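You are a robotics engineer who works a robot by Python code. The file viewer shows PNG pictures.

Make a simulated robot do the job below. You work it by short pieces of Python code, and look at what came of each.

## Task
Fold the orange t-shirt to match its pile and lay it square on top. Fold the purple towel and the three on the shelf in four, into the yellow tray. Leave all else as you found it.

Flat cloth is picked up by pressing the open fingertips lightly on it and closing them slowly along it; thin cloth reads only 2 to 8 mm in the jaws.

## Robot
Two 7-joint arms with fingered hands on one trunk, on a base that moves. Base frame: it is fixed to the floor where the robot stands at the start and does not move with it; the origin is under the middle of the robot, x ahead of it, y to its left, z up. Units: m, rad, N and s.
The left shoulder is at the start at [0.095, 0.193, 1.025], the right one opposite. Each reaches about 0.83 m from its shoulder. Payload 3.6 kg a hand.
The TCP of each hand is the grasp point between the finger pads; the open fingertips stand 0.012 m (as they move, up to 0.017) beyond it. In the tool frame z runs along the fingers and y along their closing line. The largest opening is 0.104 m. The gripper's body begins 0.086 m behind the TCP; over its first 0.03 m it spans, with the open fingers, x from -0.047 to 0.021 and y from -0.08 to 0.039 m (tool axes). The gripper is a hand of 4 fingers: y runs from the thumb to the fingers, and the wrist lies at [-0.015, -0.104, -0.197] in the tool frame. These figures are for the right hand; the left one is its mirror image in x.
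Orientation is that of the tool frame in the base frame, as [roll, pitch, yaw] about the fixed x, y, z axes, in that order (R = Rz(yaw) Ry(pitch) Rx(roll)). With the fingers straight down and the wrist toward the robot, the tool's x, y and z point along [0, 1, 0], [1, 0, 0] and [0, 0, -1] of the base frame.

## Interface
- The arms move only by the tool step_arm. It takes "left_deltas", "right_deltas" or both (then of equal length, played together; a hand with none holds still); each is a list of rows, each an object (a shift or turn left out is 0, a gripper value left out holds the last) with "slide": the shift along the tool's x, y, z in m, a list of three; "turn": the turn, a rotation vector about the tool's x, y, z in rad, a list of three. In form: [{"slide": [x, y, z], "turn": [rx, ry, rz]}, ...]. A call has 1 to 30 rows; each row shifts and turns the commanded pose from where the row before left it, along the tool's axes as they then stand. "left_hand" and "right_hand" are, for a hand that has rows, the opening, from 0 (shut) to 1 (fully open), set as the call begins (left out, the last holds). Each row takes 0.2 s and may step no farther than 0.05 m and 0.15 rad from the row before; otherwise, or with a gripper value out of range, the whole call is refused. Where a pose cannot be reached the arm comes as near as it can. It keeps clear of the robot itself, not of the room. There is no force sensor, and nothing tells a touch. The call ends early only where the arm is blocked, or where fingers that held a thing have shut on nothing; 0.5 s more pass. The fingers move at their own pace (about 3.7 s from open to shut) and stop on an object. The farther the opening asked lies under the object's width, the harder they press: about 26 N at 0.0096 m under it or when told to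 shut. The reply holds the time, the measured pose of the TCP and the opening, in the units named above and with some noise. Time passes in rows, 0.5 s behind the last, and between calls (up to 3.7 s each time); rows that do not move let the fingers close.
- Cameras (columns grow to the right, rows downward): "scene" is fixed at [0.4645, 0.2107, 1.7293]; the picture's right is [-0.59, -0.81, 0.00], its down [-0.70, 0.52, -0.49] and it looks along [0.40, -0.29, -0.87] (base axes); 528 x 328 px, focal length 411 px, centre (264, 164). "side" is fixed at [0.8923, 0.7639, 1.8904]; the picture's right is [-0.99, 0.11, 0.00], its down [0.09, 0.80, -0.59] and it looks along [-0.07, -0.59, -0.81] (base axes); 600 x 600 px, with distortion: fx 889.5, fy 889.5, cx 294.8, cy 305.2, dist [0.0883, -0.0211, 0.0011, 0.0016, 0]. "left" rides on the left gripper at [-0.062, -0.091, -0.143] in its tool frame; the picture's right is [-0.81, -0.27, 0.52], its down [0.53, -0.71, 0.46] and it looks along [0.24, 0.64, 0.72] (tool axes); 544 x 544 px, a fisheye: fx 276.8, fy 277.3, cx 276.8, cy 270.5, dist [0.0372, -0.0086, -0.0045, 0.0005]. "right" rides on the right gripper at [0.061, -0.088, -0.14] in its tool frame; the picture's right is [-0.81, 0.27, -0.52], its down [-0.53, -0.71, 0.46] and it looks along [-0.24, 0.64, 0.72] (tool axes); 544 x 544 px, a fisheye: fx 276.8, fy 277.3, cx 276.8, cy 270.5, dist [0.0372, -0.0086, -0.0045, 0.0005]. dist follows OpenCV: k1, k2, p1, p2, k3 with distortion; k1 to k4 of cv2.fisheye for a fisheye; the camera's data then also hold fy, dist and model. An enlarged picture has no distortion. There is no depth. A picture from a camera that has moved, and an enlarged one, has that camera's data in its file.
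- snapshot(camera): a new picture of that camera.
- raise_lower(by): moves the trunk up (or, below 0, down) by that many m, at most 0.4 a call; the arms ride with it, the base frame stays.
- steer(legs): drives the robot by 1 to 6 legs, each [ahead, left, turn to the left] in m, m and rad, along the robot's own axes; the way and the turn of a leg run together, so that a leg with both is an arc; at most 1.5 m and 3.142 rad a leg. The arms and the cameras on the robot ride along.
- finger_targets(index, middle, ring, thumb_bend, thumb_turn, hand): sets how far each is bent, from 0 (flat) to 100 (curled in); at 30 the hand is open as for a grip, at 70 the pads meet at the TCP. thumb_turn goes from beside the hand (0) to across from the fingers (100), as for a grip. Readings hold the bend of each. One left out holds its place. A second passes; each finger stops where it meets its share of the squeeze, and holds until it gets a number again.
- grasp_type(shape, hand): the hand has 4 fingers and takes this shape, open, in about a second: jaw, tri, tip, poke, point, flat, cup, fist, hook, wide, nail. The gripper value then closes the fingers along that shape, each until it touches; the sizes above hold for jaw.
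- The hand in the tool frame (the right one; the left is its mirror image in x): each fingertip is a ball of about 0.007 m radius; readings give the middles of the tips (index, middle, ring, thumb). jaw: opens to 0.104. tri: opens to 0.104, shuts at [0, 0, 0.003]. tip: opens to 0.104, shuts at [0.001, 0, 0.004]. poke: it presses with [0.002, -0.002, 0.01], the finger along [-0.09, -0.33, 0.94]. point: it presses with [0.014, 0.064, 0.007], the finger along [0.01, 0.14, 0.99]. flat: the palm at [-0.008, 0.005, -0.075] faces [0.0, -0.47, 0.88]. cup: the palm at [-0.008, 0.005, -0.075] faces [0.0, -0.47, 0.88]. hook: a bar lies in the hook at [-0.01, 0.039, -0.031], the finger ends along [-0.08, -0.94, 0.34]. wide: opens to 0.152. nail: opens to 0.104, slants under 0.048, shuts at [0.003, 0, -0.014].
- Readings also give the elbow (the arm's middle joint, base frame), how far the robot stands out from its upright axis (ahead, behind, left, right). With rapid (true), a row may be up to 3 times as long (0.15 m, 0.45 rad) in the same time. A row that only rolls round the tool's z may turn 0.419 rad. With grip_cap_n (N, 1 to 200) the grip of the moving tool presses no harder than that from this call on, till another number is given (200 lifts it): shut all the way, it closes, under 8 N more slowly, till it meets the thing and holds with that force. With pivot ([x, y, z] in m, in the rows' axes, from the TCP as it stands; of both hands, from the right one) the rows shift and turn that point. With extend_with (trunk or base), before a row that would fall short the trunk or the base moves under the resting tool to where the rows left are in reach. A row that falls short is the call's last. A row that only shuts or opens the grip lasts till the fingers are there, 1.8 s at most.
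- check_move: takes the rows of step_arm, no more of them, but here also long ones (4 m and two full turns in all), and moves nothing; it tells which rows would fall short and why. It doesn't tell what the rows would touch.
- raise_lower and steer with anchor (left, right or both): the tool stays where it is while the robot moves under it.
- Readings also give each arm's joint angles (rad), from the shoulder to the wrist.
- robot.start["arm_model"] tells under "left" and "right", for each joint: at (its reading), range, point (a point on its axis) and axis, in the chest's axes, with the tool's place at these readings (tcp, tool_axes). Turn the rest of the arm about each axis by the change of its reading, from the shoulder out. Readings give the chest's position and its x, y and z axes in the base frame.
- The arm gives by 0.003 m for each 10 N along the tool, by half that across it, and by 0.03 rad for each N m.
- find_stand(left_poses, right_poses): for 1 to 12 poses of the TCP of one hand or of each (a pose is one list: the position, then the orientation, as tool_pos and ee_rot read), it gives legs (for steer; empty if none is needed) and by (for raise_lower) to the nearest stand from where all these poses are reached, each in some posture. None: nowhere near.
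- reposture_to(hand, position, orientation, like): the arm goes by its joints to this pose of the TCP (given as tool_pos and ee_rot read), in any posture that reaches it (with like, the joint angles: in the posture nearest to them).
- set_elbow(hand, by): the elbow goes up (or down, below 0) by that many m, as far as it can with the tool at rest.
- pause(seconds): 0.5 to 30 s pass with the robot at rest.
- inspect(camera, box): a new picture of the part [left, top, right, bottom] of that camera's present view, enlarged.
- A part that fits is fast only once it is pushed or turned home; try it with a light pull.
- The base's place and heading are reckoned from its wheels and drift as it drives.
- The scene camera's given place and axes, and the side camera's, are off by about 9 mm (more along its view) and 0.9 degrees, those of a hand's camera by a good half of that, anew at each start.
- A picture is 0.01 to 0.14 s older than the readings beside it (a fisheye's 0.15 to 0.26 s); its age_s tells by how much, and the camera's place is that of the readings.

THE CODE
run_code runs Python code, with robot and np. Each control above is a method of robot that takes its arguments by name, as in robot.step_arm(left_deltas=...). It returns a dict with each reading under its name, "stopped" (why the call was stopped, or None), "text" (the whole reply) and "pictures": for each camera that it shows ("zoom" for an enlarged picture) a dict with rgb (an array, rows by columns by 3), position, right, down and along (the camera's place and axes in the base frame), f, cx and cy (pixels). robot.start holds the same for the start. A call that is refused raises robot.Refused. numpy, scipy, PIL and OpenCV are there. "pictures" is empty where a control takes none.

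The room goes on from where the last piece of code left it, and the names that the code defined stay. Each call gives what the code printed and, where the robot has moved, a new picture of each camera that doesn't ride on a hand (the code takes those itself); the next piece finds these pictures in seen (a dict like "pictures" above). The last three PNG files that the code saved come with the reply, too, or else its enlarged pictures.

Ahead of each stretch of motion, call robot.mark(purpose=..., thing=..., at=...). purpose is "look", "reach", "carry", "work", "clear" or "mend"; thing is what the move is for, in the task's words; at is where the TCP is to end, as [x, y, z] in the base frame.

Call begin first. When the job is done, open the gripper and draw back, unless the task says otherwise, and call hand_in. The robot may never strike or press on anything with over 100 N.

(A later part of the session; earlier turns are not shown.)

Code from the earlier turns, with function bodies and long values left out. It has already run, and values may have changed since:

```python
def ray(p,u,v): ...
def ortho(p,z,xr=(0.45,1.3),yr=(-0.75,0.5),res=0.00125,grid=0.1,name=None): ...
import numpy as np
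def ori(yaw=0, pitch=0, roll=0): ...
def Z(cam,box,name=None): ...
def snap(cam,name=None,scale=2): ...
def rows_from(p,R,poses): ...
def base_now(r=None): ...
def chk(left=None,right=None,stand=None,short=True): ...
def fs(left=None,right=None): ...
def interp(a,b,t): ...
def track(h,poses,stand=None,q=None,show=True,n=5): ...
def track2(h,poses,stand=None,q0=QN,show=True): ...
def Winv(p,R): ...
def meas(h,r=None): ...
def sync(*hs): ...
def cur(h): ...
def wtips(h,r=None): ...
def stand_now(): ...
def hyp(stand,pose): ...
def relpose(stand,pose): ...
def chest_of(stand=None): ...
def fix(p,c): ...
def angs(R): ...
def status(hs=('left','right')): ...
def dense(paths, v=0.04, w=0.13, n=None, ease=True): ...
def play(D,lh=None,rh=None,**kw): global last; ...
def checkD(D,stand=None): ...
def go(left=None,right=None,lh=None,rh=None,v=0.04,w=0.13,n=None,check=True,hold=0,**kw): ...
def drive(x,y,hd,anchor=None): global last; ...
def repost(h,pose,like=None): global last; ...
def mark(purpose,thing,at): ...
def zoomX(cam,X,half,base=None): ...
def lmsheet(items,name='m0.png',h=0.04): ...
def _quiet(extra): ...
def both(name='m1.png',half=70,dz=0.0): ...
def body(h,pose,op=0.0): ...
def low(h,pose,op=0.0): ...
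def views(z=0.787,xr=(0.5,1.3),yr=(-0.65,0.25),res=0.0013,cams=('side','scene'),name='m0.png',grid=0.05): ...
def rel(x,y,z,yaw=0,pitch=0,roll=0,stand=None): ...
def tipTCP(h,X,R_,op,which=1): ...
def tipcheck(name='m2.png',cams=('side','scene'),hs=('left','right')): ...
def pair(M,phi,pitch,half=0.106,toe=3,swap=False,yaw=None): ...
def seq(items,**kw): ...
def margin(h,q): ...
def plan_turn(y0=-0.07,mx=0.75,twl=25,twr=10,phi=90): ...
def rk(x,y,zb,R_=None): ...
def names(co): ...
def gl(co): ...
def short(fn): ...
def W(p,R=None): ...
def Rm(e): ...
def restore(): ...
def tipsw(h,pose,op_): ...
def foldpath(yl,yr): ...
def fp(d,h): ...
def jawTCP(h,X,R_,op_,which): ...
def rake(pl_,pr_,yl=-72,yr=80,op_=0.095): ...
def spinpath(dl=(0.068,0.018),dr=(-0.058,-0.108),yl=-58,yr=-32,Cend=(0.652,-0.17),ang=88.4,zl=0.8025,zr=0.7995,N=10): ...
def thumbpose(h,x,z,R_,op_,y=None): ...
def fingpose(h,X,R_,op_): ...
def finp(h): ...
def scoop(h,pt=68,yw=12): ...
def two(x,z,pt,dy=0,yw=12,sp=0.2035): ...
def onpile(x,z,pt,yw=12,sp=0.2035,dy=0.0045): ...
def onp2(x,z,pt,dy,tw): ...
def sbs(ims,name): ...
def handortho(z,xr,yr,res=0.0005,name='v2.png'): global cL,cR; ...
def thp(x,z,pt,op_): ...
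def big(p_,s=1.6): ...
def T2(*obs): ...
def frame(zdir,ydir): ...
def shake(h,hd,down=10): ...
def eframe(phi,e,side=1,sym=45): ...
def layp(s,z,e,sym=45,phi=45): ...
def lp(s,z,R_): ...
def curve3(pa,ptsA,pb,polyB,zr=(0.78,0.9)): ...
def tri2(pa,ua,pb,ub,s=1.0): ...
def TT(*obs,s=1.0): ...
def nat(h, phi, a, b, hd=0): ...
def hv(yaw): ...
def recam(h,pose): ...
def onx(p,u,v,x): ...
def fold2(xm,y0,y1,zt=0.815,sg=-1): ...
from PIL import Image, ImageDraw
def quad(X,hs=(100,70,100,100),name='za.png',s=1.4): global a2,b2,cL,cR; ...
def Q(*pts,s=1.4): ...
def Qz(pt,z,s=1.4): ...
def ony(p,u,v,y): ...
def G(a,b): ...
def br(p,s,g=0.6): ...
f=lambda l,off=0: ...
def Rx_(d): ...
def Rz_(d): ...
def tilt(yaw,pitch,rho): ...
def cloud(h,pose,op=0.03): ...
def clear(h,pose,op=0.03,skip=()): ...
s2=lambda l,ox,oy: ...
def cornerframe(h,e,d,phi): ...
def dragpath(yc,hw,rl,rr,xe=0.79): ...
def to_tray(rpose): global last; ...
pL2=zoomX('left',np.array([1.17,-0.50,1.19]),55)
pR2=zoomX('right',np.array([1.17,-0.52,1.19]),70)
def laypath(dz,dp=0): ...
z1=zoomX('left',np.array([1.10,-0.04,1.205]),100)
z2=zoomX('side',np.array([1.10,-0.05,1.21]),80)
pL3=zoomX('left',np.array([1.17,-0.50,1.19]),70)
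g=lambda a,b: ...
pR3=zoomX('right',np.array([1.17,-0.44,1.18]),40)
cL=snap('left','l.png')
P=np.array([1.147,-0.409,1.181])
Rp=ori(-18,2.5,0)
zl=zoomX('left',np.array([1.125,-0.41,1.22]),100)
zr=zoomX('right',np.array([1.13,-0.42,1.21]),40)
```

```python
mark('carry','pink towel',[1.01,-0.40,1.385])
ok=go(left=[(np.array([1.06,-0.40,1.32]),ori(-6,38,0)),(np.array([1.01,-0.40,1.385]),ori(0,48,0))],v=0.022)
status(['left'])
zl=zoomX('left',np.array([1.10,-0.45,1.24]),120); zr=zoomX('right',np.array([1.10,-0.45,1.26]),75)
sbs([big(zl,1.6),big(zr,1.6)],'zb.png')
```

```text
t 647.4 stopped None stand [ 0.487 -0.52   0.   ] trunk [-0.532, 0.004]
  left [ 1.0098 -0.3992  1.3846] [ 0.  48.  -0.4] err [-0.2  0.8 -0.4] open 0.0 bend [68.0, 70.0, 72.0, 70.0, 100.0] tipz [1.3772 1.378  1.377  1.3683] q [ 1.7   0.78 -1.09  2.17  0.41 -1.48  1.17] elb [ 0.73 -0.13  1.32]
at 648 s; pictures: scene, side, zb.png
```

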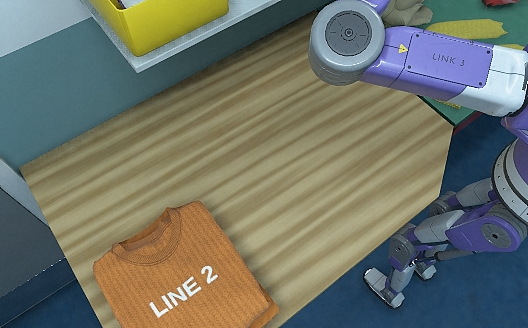

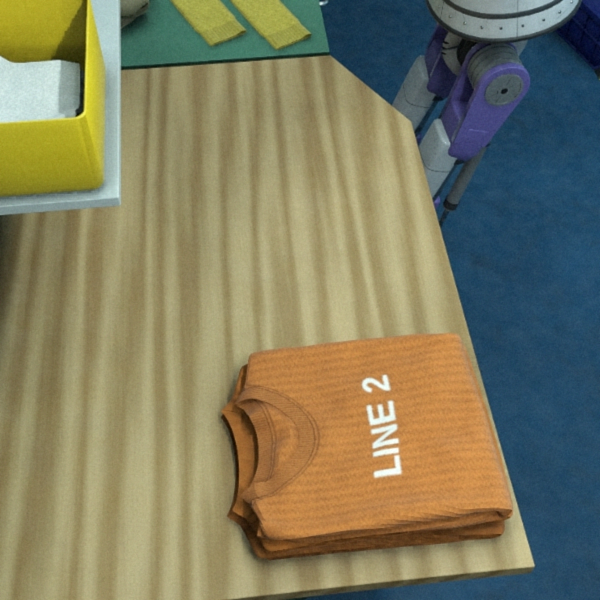

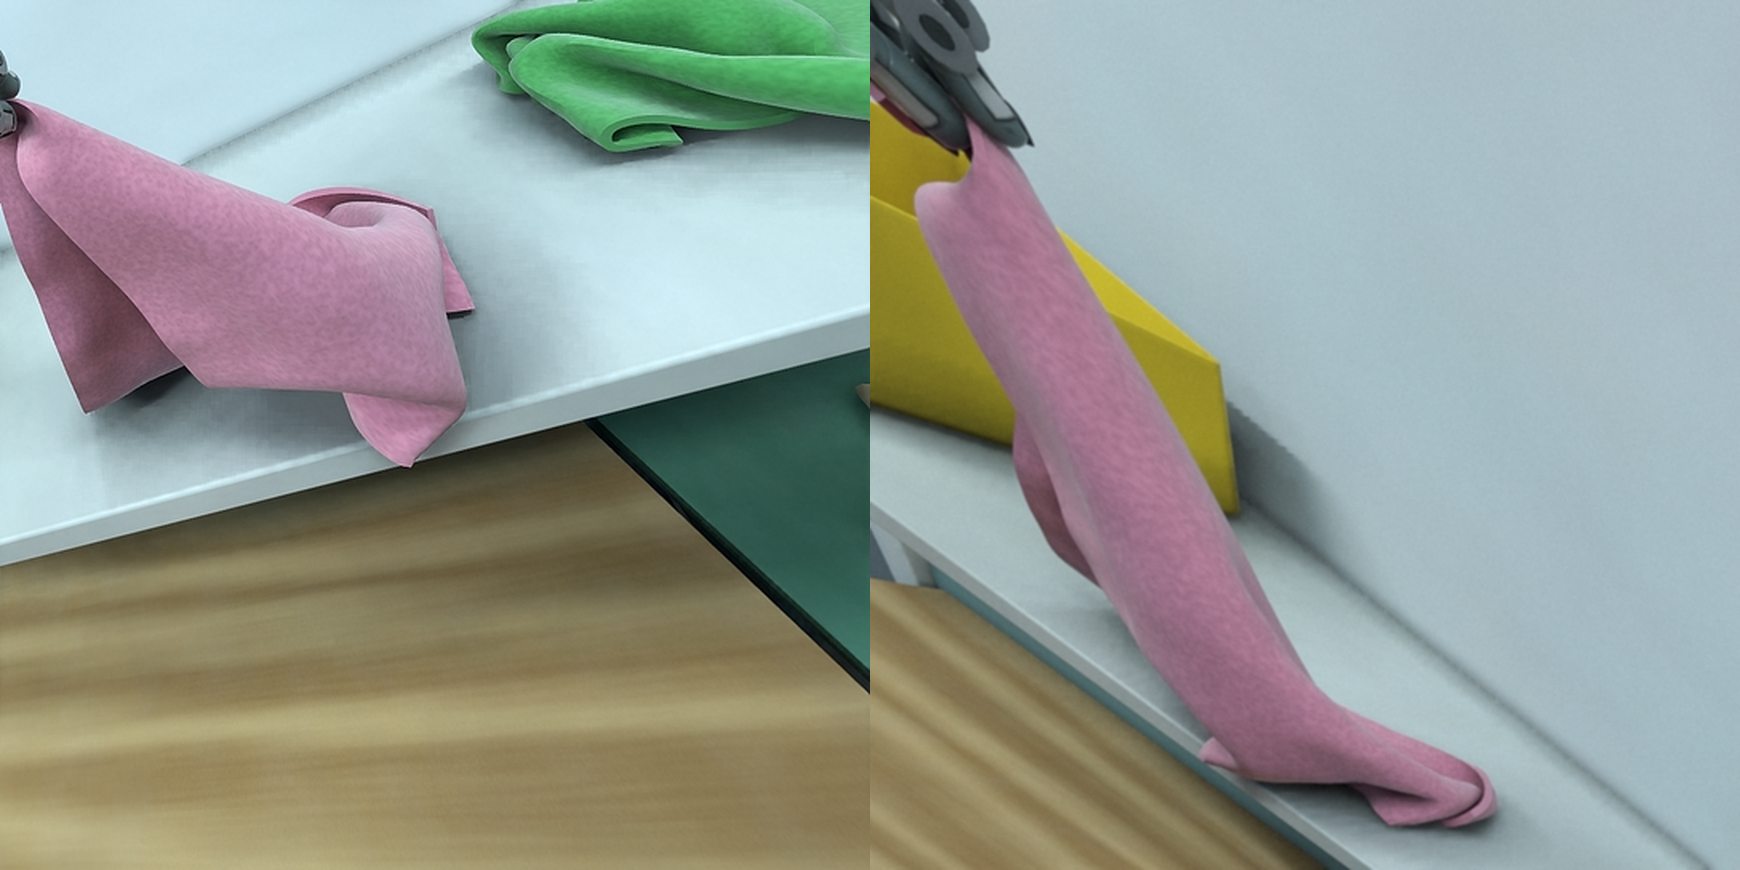

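```python
P0=meas('left')[0]
def atdist(p,u,v,P0,L):
    o,d=ray(p,u,v); w=o-P0; b=w@d; c=w@w-L*L; t=-b+np.sqrt(max(0,b*b-c)); return np.round(o+t*d,3)
for nm,uv in [('e-wing',(207,386)),('d-wing',(85,410)),('front tip',(412,465))]:
    print(nm,[atdist(zl,uv[0]/1.6,uv[1]/1.6,P0,L) for L in (0.15,0.2,0.235,0.26)])
print(TT((zl,(412/1.6,465/1.6)),(zr,((1200-870)/1.6,757/1.6))), TT((zl,(472/1.6,310/1.6)),(zr,((1390-870)/1.6,825/1.6))))
zl2=zoomX('left',np.array([1.03,-0.41,1.29]),110); big(zl2,1.8).save('za.png')
```

```text
e-wing [array([ 0.999, -0.414,  1.236]), array([ 1.042, -0.398,  1.187]), array([ 1.068, -0.389,  1.157]), array([ 1.086, -0.382,  1.137])]
d-wing [array([ 1.001, -0.357,  1.241]), array([ 1.039, -0.33 ,  1.199]), array([ 1.064, -0.313,  1.173]), array([ 1.081, -0.301,  1.154])]
front tip [array([ 0.935, -0.468,  1.274]), array([ 0.986, -0.466,  1.198]), array([ 1.012, -0.466,  1.159]), array([ 1.029, -0.465,  1.134])]
(array([ 1.0011, -0.4661,  1.1756]), array([0., 0.])) (array([ 1.0491, -0.5277,  1.1728]), array([0.1, 0.1]))
at 648 s; pictures: za.png
```

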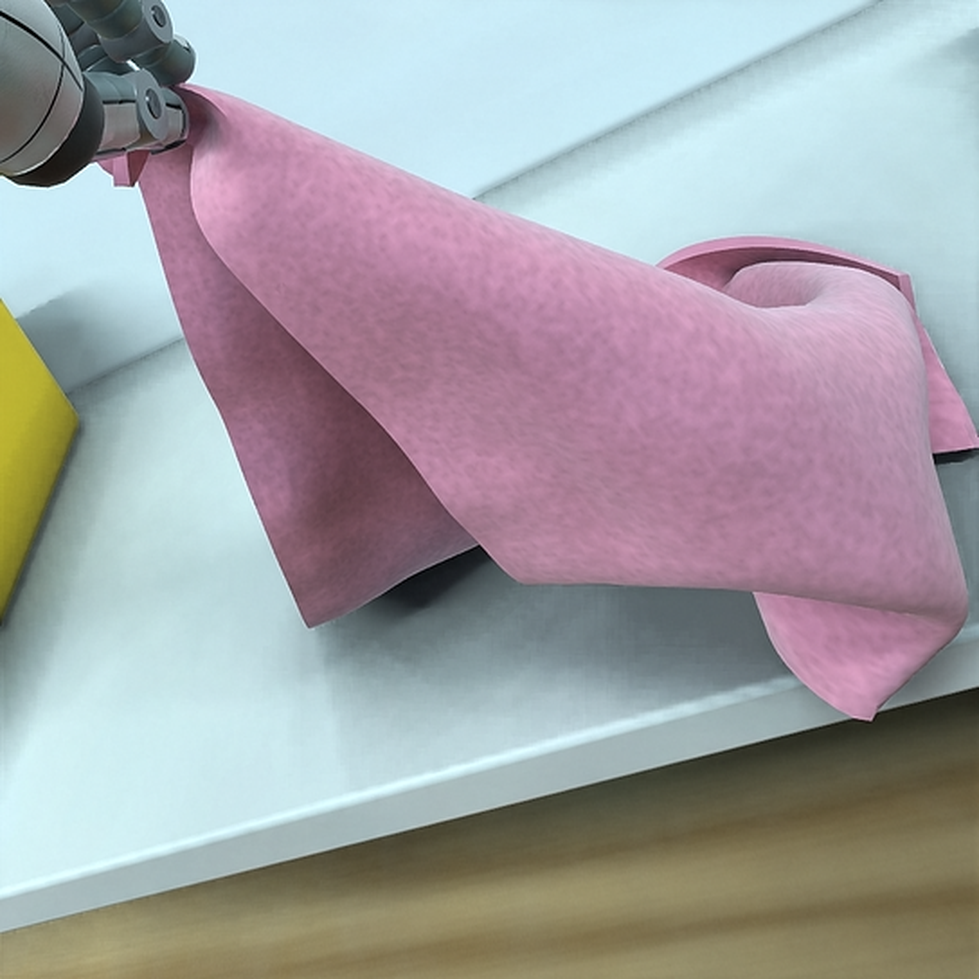

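```python
X=np.array([1.015,-0.465,1.185])
zl=zoomX('left',X,55); zr=zoomX('right',X,28)
sbs([big(zl,1.6),big(zr,1.6)],'zb.png')
ortho(snap('left'),1.175,(0.96,1.14),(-0.56,-0.36),0.00025,0.02,name='o.png')
```

```text
at 648 s; pictures: zb.png, o.png
```

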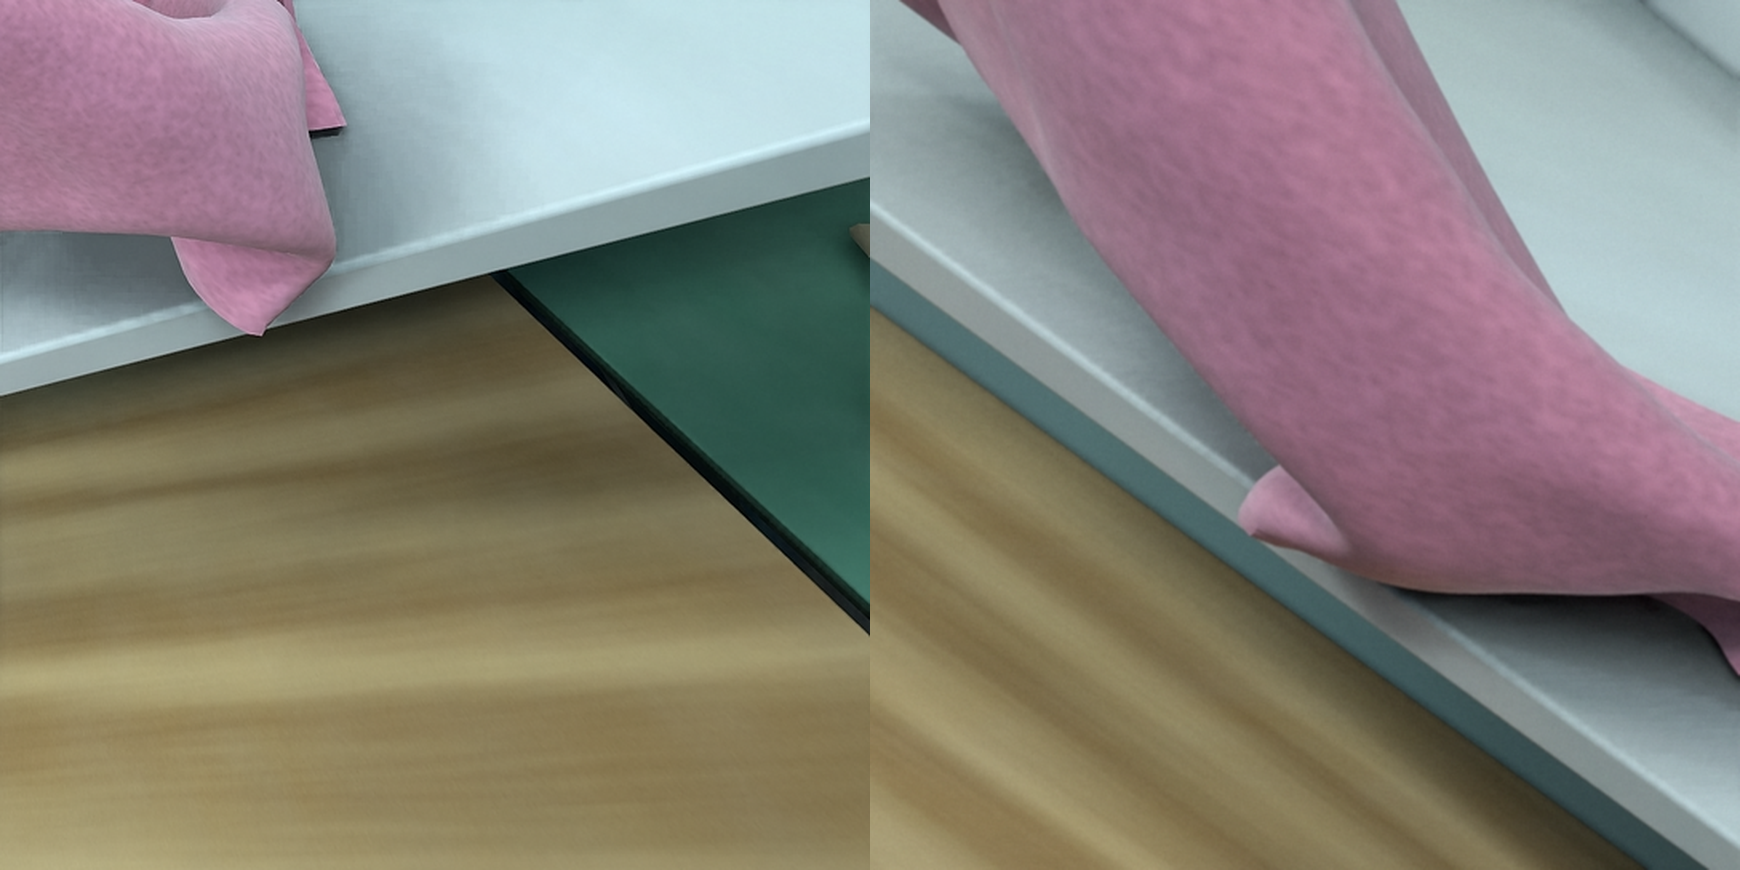

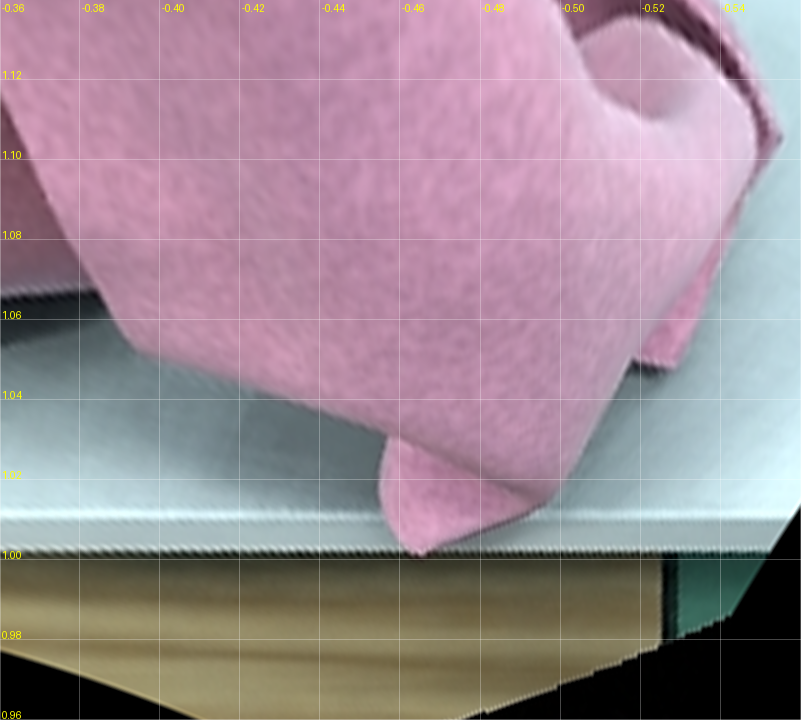

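```python
import inspect as _i
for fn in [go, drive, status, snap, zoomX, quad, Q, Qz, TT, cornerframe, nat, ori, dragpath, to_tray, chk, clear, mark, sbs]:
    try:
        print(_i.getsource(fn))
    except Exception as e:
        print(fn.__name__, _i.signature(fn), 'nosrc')
status()
```

```text
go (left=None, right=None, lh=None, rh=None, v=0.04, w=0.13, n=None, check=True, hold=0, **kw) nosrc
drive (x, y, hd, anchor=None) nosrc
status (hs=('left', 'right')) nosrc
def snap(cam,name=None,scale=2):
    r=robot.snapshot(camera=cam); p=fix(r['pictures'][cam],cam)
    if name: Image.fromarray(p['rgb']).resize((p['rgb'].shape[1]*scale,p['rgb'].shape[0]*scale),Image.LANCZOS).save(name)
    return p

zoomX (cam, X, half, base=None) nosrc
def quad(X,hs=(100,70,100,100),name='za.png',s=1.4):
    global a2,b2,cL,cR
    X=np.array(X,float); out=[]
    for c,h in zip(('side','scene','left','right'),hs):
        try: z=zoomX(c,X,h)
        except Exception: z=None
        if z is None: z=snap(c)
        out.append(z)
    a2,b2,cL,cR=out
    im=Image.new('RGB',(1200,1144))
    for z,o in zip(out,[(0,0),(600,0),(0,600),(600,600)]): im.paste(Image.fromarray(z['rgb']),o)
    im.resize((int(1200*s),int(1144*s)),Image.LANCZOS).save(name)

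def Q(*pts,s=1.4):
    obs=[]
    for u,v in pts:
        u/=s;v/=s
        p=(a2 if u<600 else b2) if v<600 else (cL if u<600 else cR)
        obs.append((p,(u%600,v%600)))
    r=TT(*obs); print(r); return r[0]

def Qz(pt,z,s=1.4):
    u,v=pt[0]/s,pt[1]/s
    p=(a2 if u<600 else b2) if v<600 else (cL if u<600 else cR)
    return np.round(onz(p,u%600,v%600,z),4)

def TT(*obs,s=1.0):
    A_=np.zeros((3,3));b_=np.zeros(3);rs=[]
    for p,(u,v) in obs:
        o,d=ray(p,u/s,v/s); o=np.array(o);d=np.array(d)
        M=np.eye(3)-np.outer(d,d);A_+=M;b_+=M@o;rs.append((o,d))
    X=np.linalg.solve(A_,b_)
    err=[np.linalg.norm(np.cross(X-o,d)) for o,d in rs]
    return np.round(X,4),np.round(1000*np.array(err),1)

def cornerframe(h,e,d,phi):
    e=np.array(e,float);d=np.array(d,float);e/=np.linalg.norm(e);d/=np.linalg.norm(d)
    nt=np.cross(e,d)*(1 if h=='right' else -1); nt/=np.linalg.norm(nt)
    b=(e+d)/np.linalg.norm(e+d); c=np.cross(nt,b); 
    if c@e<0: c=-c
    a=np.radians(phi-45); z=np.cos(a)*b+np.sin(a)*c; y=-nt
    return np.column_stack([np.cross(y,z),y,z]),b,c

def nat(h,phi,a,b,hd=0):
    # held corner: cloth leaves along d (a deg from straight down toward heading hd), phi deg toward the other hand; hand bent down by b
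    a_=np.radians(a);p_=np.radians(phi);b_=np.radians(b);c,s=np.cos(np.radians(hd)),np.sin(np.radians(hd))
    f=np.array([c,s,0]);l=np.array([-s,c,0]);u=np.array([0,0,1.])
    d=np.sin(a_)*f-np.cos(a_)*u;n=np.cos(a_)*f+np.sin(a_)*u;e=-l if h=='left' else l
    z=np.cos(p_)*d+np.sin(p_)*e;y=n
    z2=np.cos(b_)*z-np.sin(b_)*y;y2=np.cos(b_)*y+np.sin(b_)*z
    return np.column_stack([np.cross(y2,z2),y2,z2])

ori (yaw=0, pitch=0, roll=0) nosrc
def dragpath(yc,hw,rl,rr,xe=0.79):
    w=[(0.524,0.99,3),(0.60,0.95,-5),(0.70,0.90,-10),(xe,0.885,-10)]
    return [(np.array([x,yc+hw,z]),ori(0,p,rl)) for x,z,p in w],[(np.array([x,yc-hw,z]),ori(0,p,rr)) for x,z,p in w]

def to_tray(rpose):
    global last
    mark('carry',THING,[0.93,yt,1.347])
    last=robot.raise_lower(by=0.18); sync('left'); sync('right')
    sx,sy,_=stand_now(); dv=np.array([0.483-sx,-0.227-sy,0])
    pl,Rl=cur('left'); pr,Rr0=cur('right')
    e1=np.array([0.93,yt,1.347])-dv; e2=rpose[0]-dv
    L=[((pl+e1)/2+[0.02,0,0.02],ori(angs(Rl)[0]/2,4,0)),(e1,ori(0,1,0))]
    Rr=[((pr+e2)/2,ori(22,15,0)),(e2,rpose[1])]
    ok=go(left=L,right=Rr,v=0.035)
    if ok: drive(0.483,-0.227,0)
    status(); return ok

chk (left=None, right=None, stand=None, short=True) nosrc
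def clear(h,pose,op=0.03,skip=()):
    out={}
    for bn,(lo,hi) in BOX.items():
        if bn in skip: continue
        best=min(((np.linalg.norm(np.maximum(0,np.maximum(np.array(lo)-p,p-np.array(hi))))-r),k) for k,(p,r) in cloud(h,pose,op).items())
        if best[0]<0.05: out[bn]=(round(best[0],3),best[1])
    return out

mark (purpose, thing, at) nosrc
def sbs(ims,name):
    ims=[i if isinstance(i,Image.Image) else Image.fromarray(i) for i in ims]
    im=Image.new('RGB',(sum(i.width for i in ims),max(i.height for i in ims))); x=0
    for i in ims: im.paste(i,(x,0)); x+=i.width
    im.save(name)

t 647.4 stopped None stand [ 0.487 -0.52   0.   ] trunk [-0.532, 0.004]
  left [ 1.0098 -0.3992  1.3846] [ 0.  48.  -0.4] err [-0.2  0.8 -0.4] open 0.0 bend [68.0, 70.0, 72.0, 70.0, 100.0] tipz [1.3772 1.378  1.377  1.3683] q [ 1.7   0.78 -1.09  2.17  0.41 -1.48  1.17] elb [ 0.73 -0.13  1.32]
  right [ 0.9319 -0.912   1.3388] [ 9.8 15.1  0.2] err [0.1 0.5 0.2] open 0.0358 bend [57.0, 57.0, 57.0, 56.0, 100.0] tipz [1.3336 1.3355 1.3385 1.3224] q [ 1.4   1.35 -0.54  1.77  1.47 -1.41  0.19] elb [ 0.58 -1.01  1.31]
at 648 s; pictures: none, as the robot has not moved
```

```python
quad((1.03,-0.42,1.25),hs=(130,90,170,120),name='za.png')
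a=snap('side'); b=snap('scene'); l=snap('left'); r=snap('right')
sbs([a['rgb'],l['rgb'],r['rgb']],'zb.png')
```

```text
at 648 s; pictures: za.png, zb.png
```

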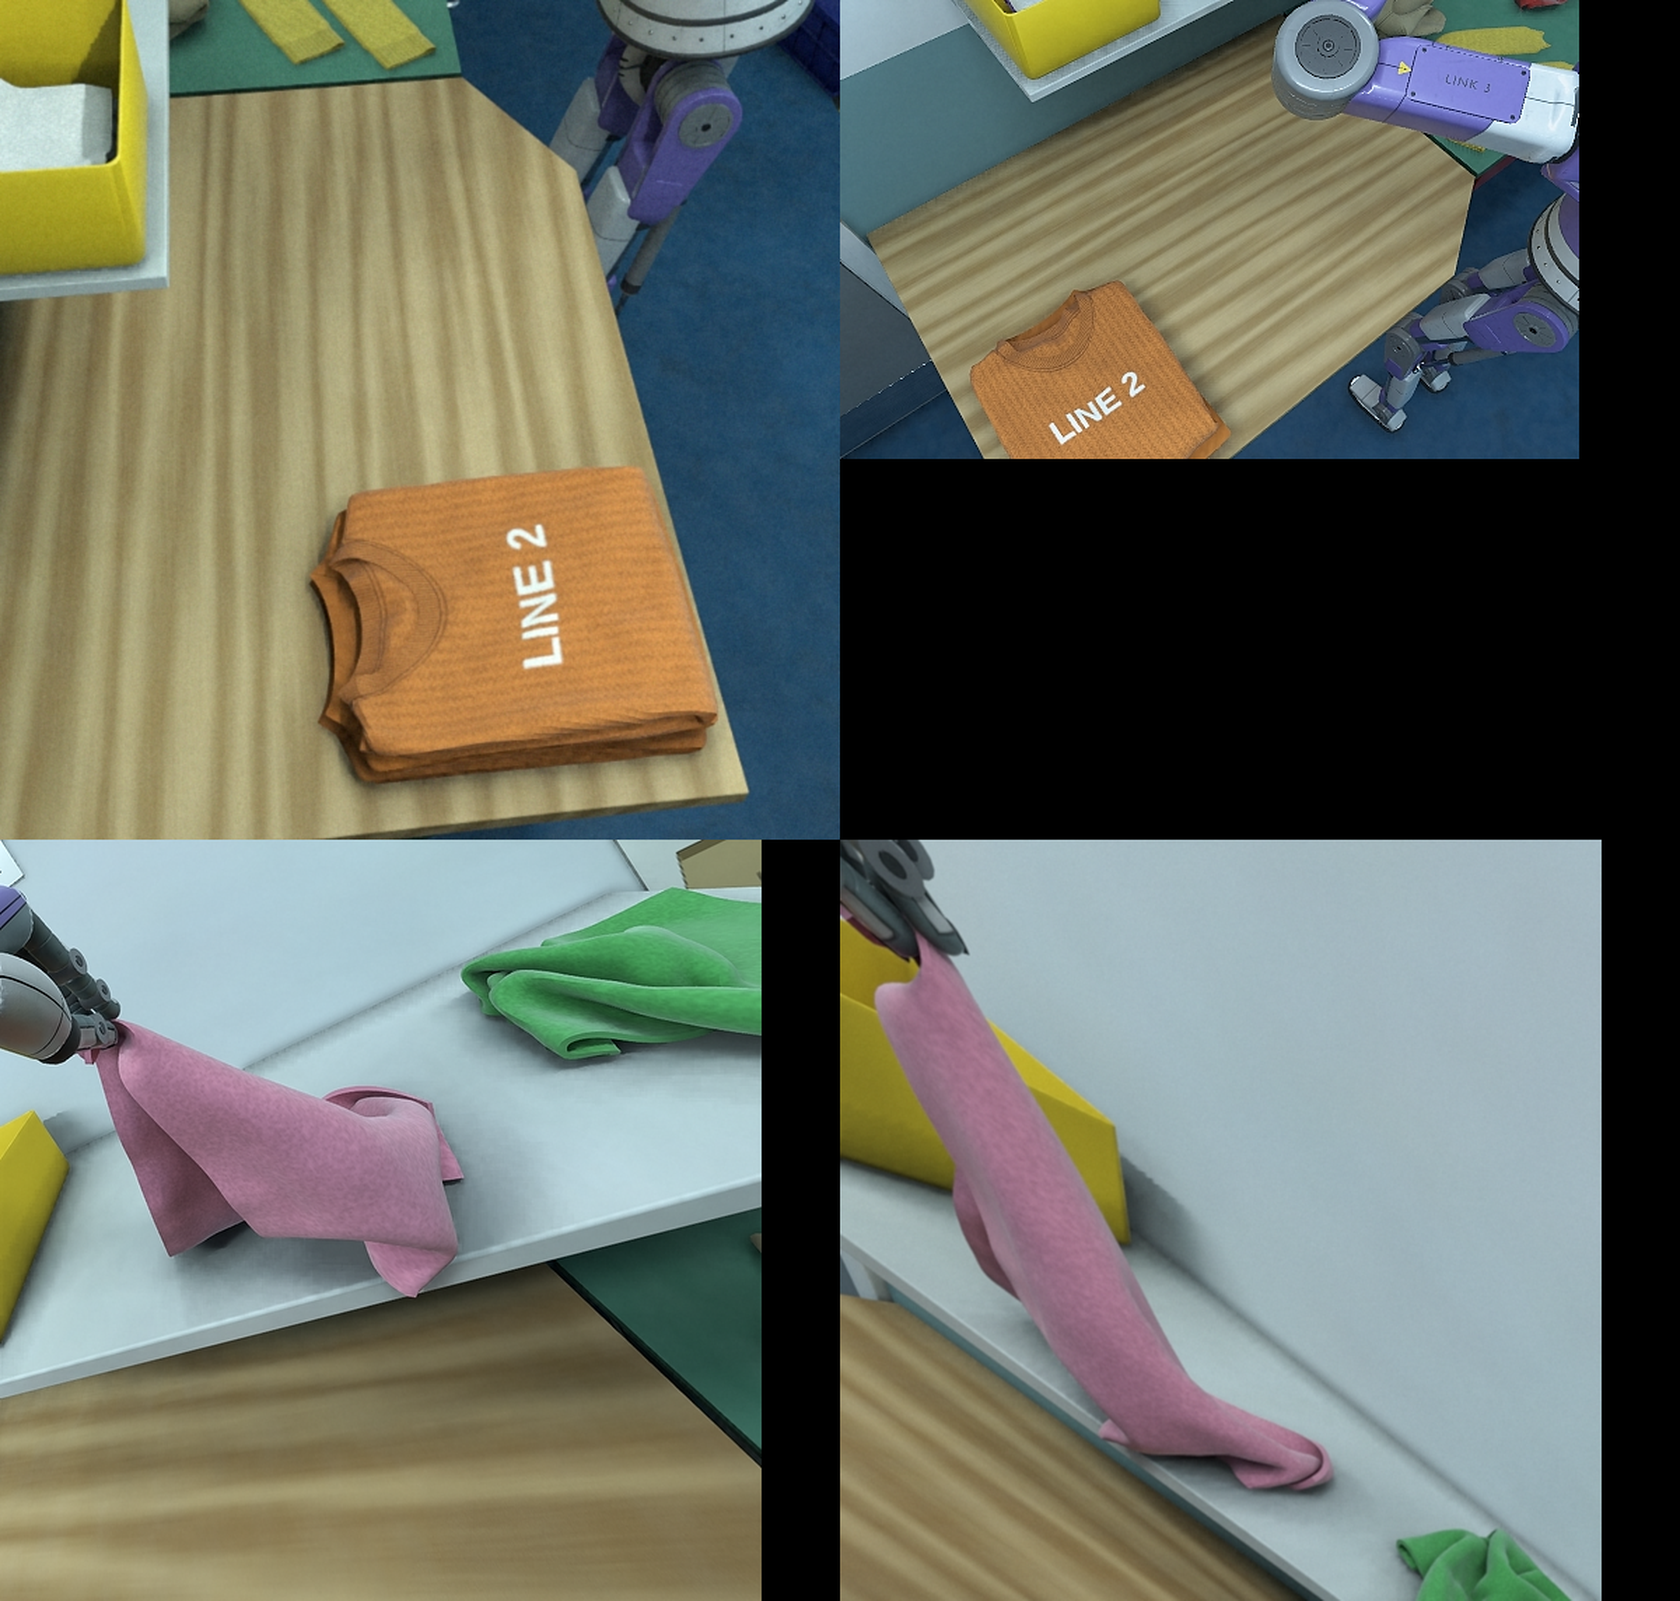

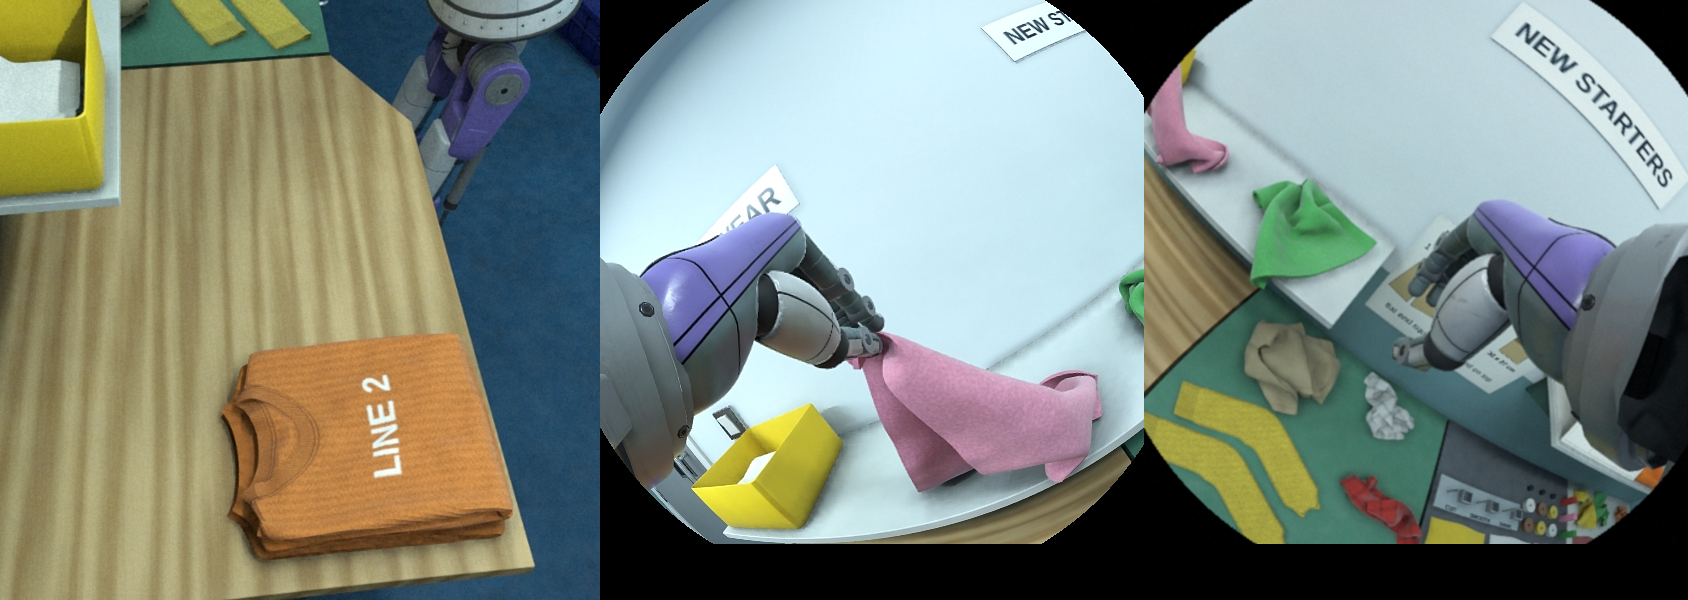

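```python
THING='pink towel'
mark('carry',THING,[0.77,-0.2,1.205])
drive(0.247,-0.32,0)
last=robot.raise_lower(by=-0.18); sync('left'); sync('right')
status()
```

```text
t 653.4 stopped None stand [ 0.247 -0.324  0.057] trunk [-0.352, 0.184]
  left [ 0.7708 -0.2001  1.2066] [ 0.2 48.2 -0.3] err [0. 0. 0.] open 0.0 bend [68.0, 70.0, 72.0, 70.0, 100.0] tipz [1.1993 1.2001 1.199  1.1903] q [ 1.74  0.44 -0.5   2.39  0.23 -1.91  0.7 ] elb [ 0.6  -0.01  1.03]
  right [ 0.693  -0.7132  1.1596] [ 9.7 15.1  0.3] err [0. 0. 0.] open 0.0358 bend [57.0, 57.0, 57.0, 56.0, 100.0] tipz [1.1544 1.1563 1.1593 1.1432] q [ 1.38  1.76 -0.23  1.95  1.78 -1.18  0.2 ] elb [ 0.31 -0.82  1.18]
at 653 s; pictures: scene, side
```

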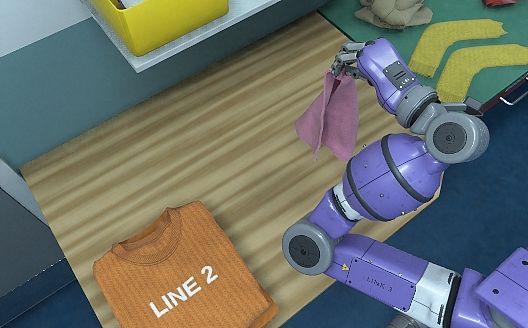

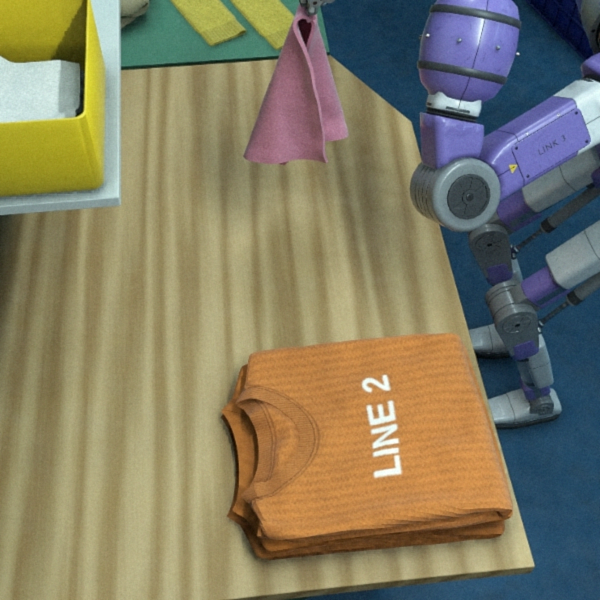

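```python
quad((0.78,-0.2,1.03),hs=(110,70,130,80),name='za.png')
```

```text
at 657 s; pictures: za.png
```

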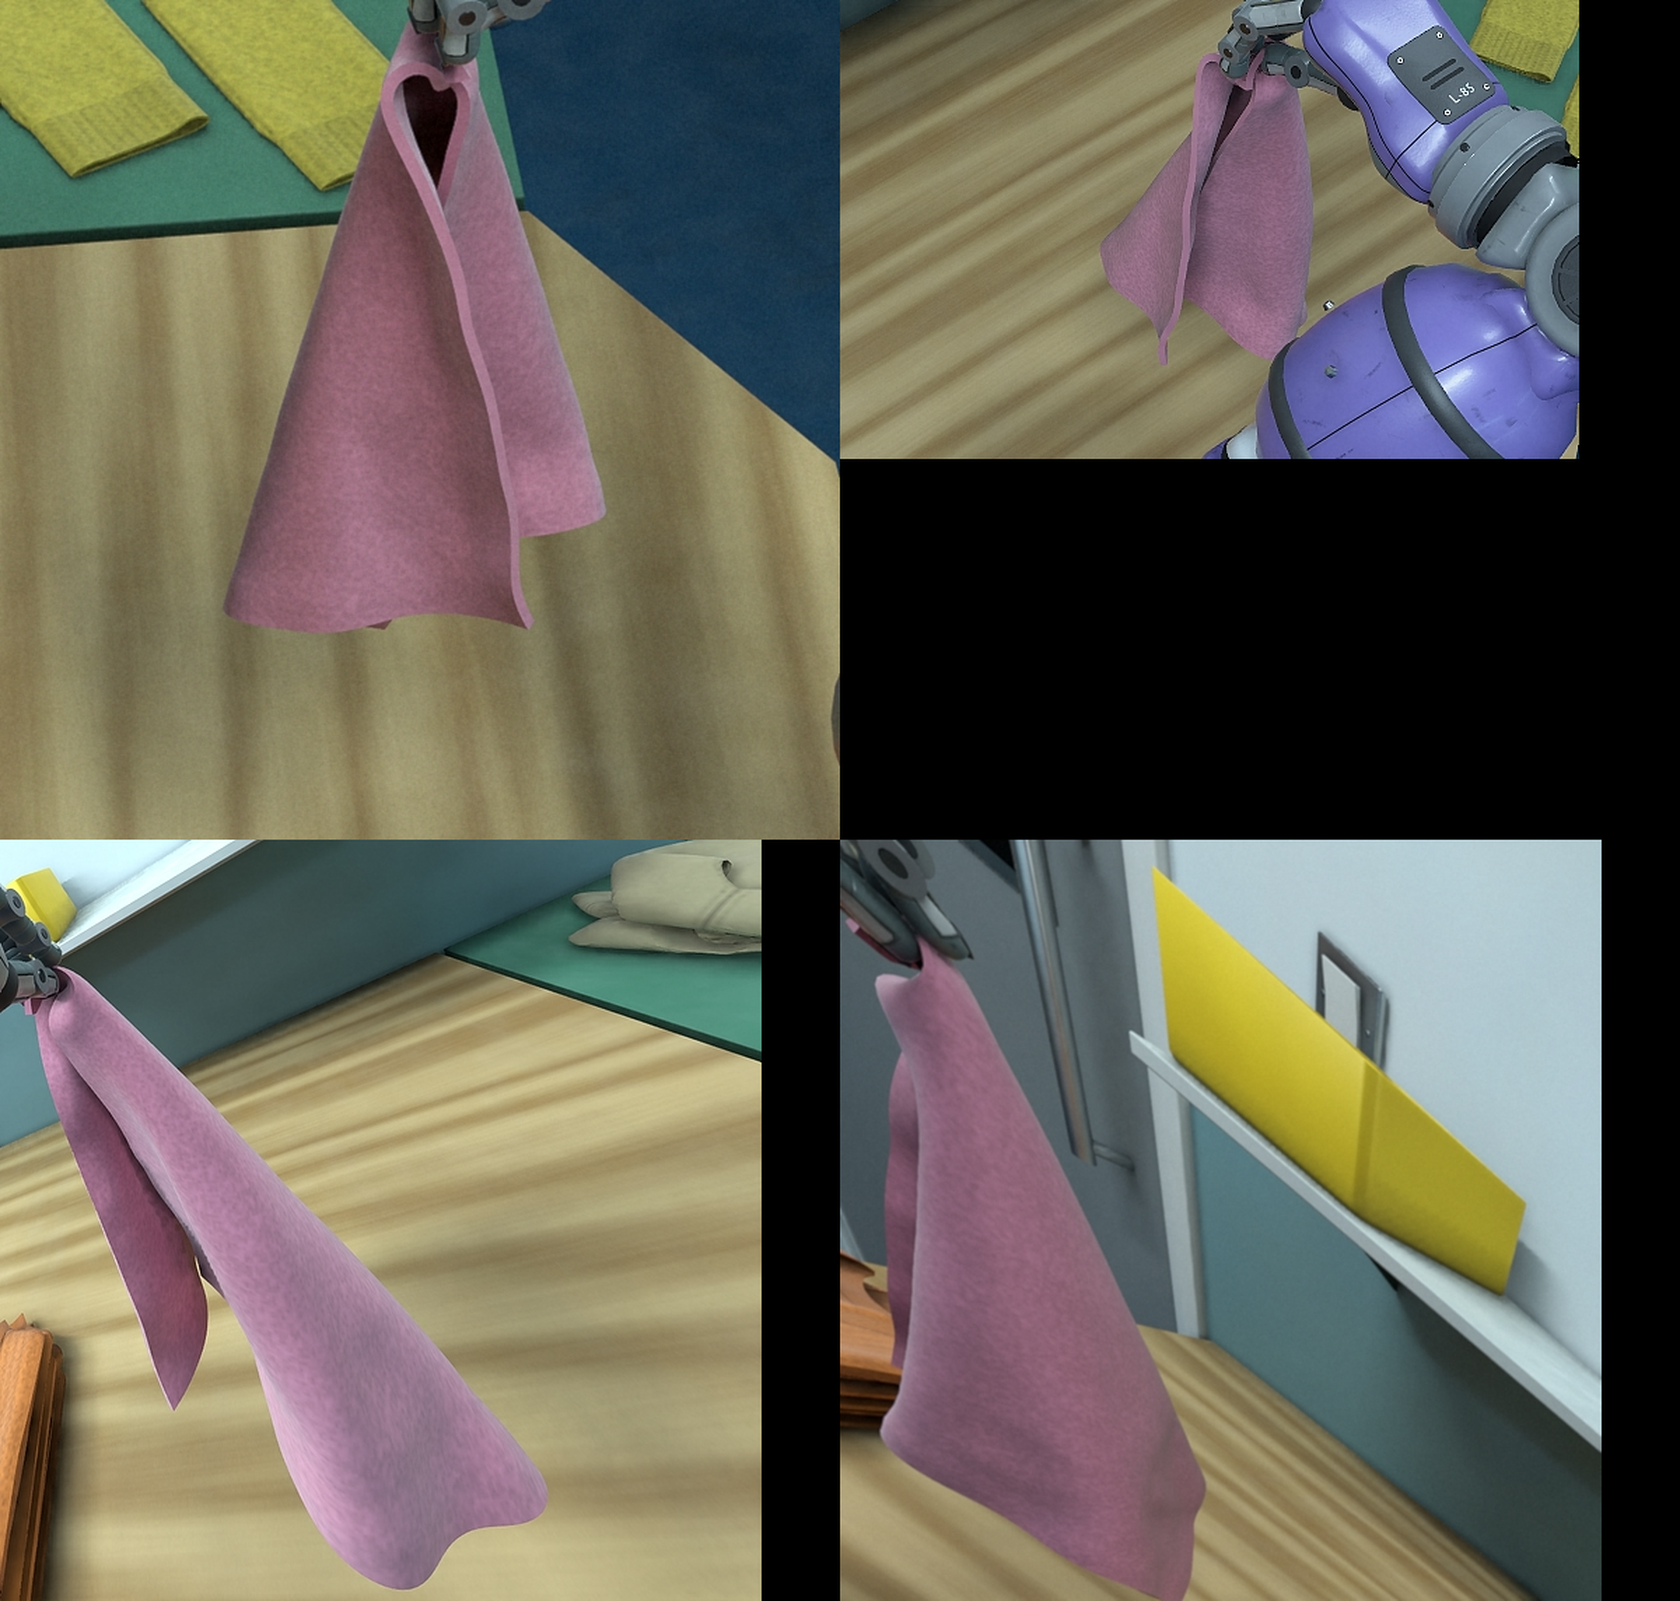

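```python
print('P2'); P2=Q((528,628),(1165,365),(174,1410))
print('P1 tip'); Q((437,92),(1238,88))
print('fold +x'); Q((225,612),(1101,255))
print('fold -x'); Q((605,515),(884,1435))
print('edge pts'); 
for z in (1.15,1.1,1.05,1.0): pass
print(Qz((385,628),0.86),Qz((385,628),0.83),Qz((385,628),0.95))
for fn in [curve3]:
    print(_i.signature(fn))
z1=zoomX('scene',(0.79,-0.17,0.99),32); z2=zoomX('left',(0.79,-0.17,0.99),45); z3=zoomX('side',(0.79,-0.17,0.97),50)
sbs([Image.fromarray(z['rgb']) for z in (z1,z2,z3)],'zb.png')
```

```text
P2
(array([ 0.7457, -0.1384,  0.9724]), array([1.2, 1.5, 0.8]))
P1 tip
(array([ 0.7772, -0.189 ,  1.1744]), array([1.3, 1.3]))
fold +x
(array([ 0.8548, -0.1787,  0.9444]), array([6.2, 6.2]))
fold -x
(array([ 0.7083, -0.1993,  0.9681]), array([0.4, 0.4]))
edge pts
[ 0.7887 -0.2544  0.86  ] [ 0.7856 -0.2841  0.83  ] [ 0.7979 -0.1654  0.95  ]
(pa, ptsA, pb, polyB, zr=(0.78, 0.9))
at 657 s; pictures: zb.png
```

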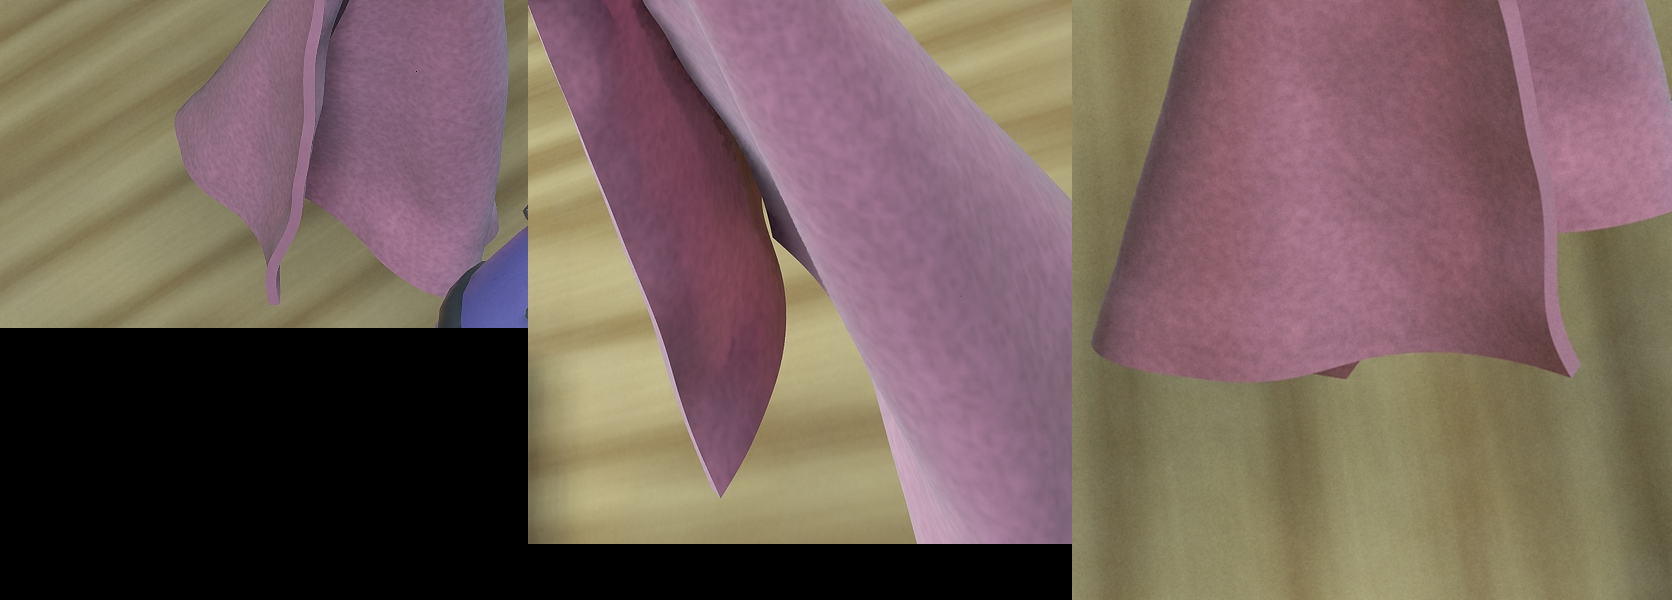

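```python
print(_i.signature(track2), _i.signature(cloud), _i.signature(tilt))
am=robot.start['arm_model']
for h in ('left','right'):
    print(h,[j['range'] for j in am[h]['joints']] if 'joints' in am[h] else am[h].keys())
# edges near P2
pe=Q((512,560),(1175,305)); pe2=Q((490,400),(1185,250))
quad((0.75,-0.142,0.985),hs=(45,30,45,30),name='za.png')
```

```text
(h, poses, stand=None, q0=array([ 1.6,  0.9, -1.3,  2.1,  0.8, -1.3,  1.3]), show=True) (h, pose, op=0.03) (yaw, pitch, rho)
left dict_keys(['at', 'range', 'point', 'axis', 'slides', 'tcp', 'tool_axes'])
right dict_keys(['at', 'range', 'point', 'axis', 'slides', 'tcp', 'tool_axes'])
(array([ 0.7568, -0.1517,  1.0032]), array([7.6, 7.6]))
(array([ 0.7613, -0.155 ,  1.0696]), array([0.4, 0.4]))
at 657 s; pictures: za.png
```

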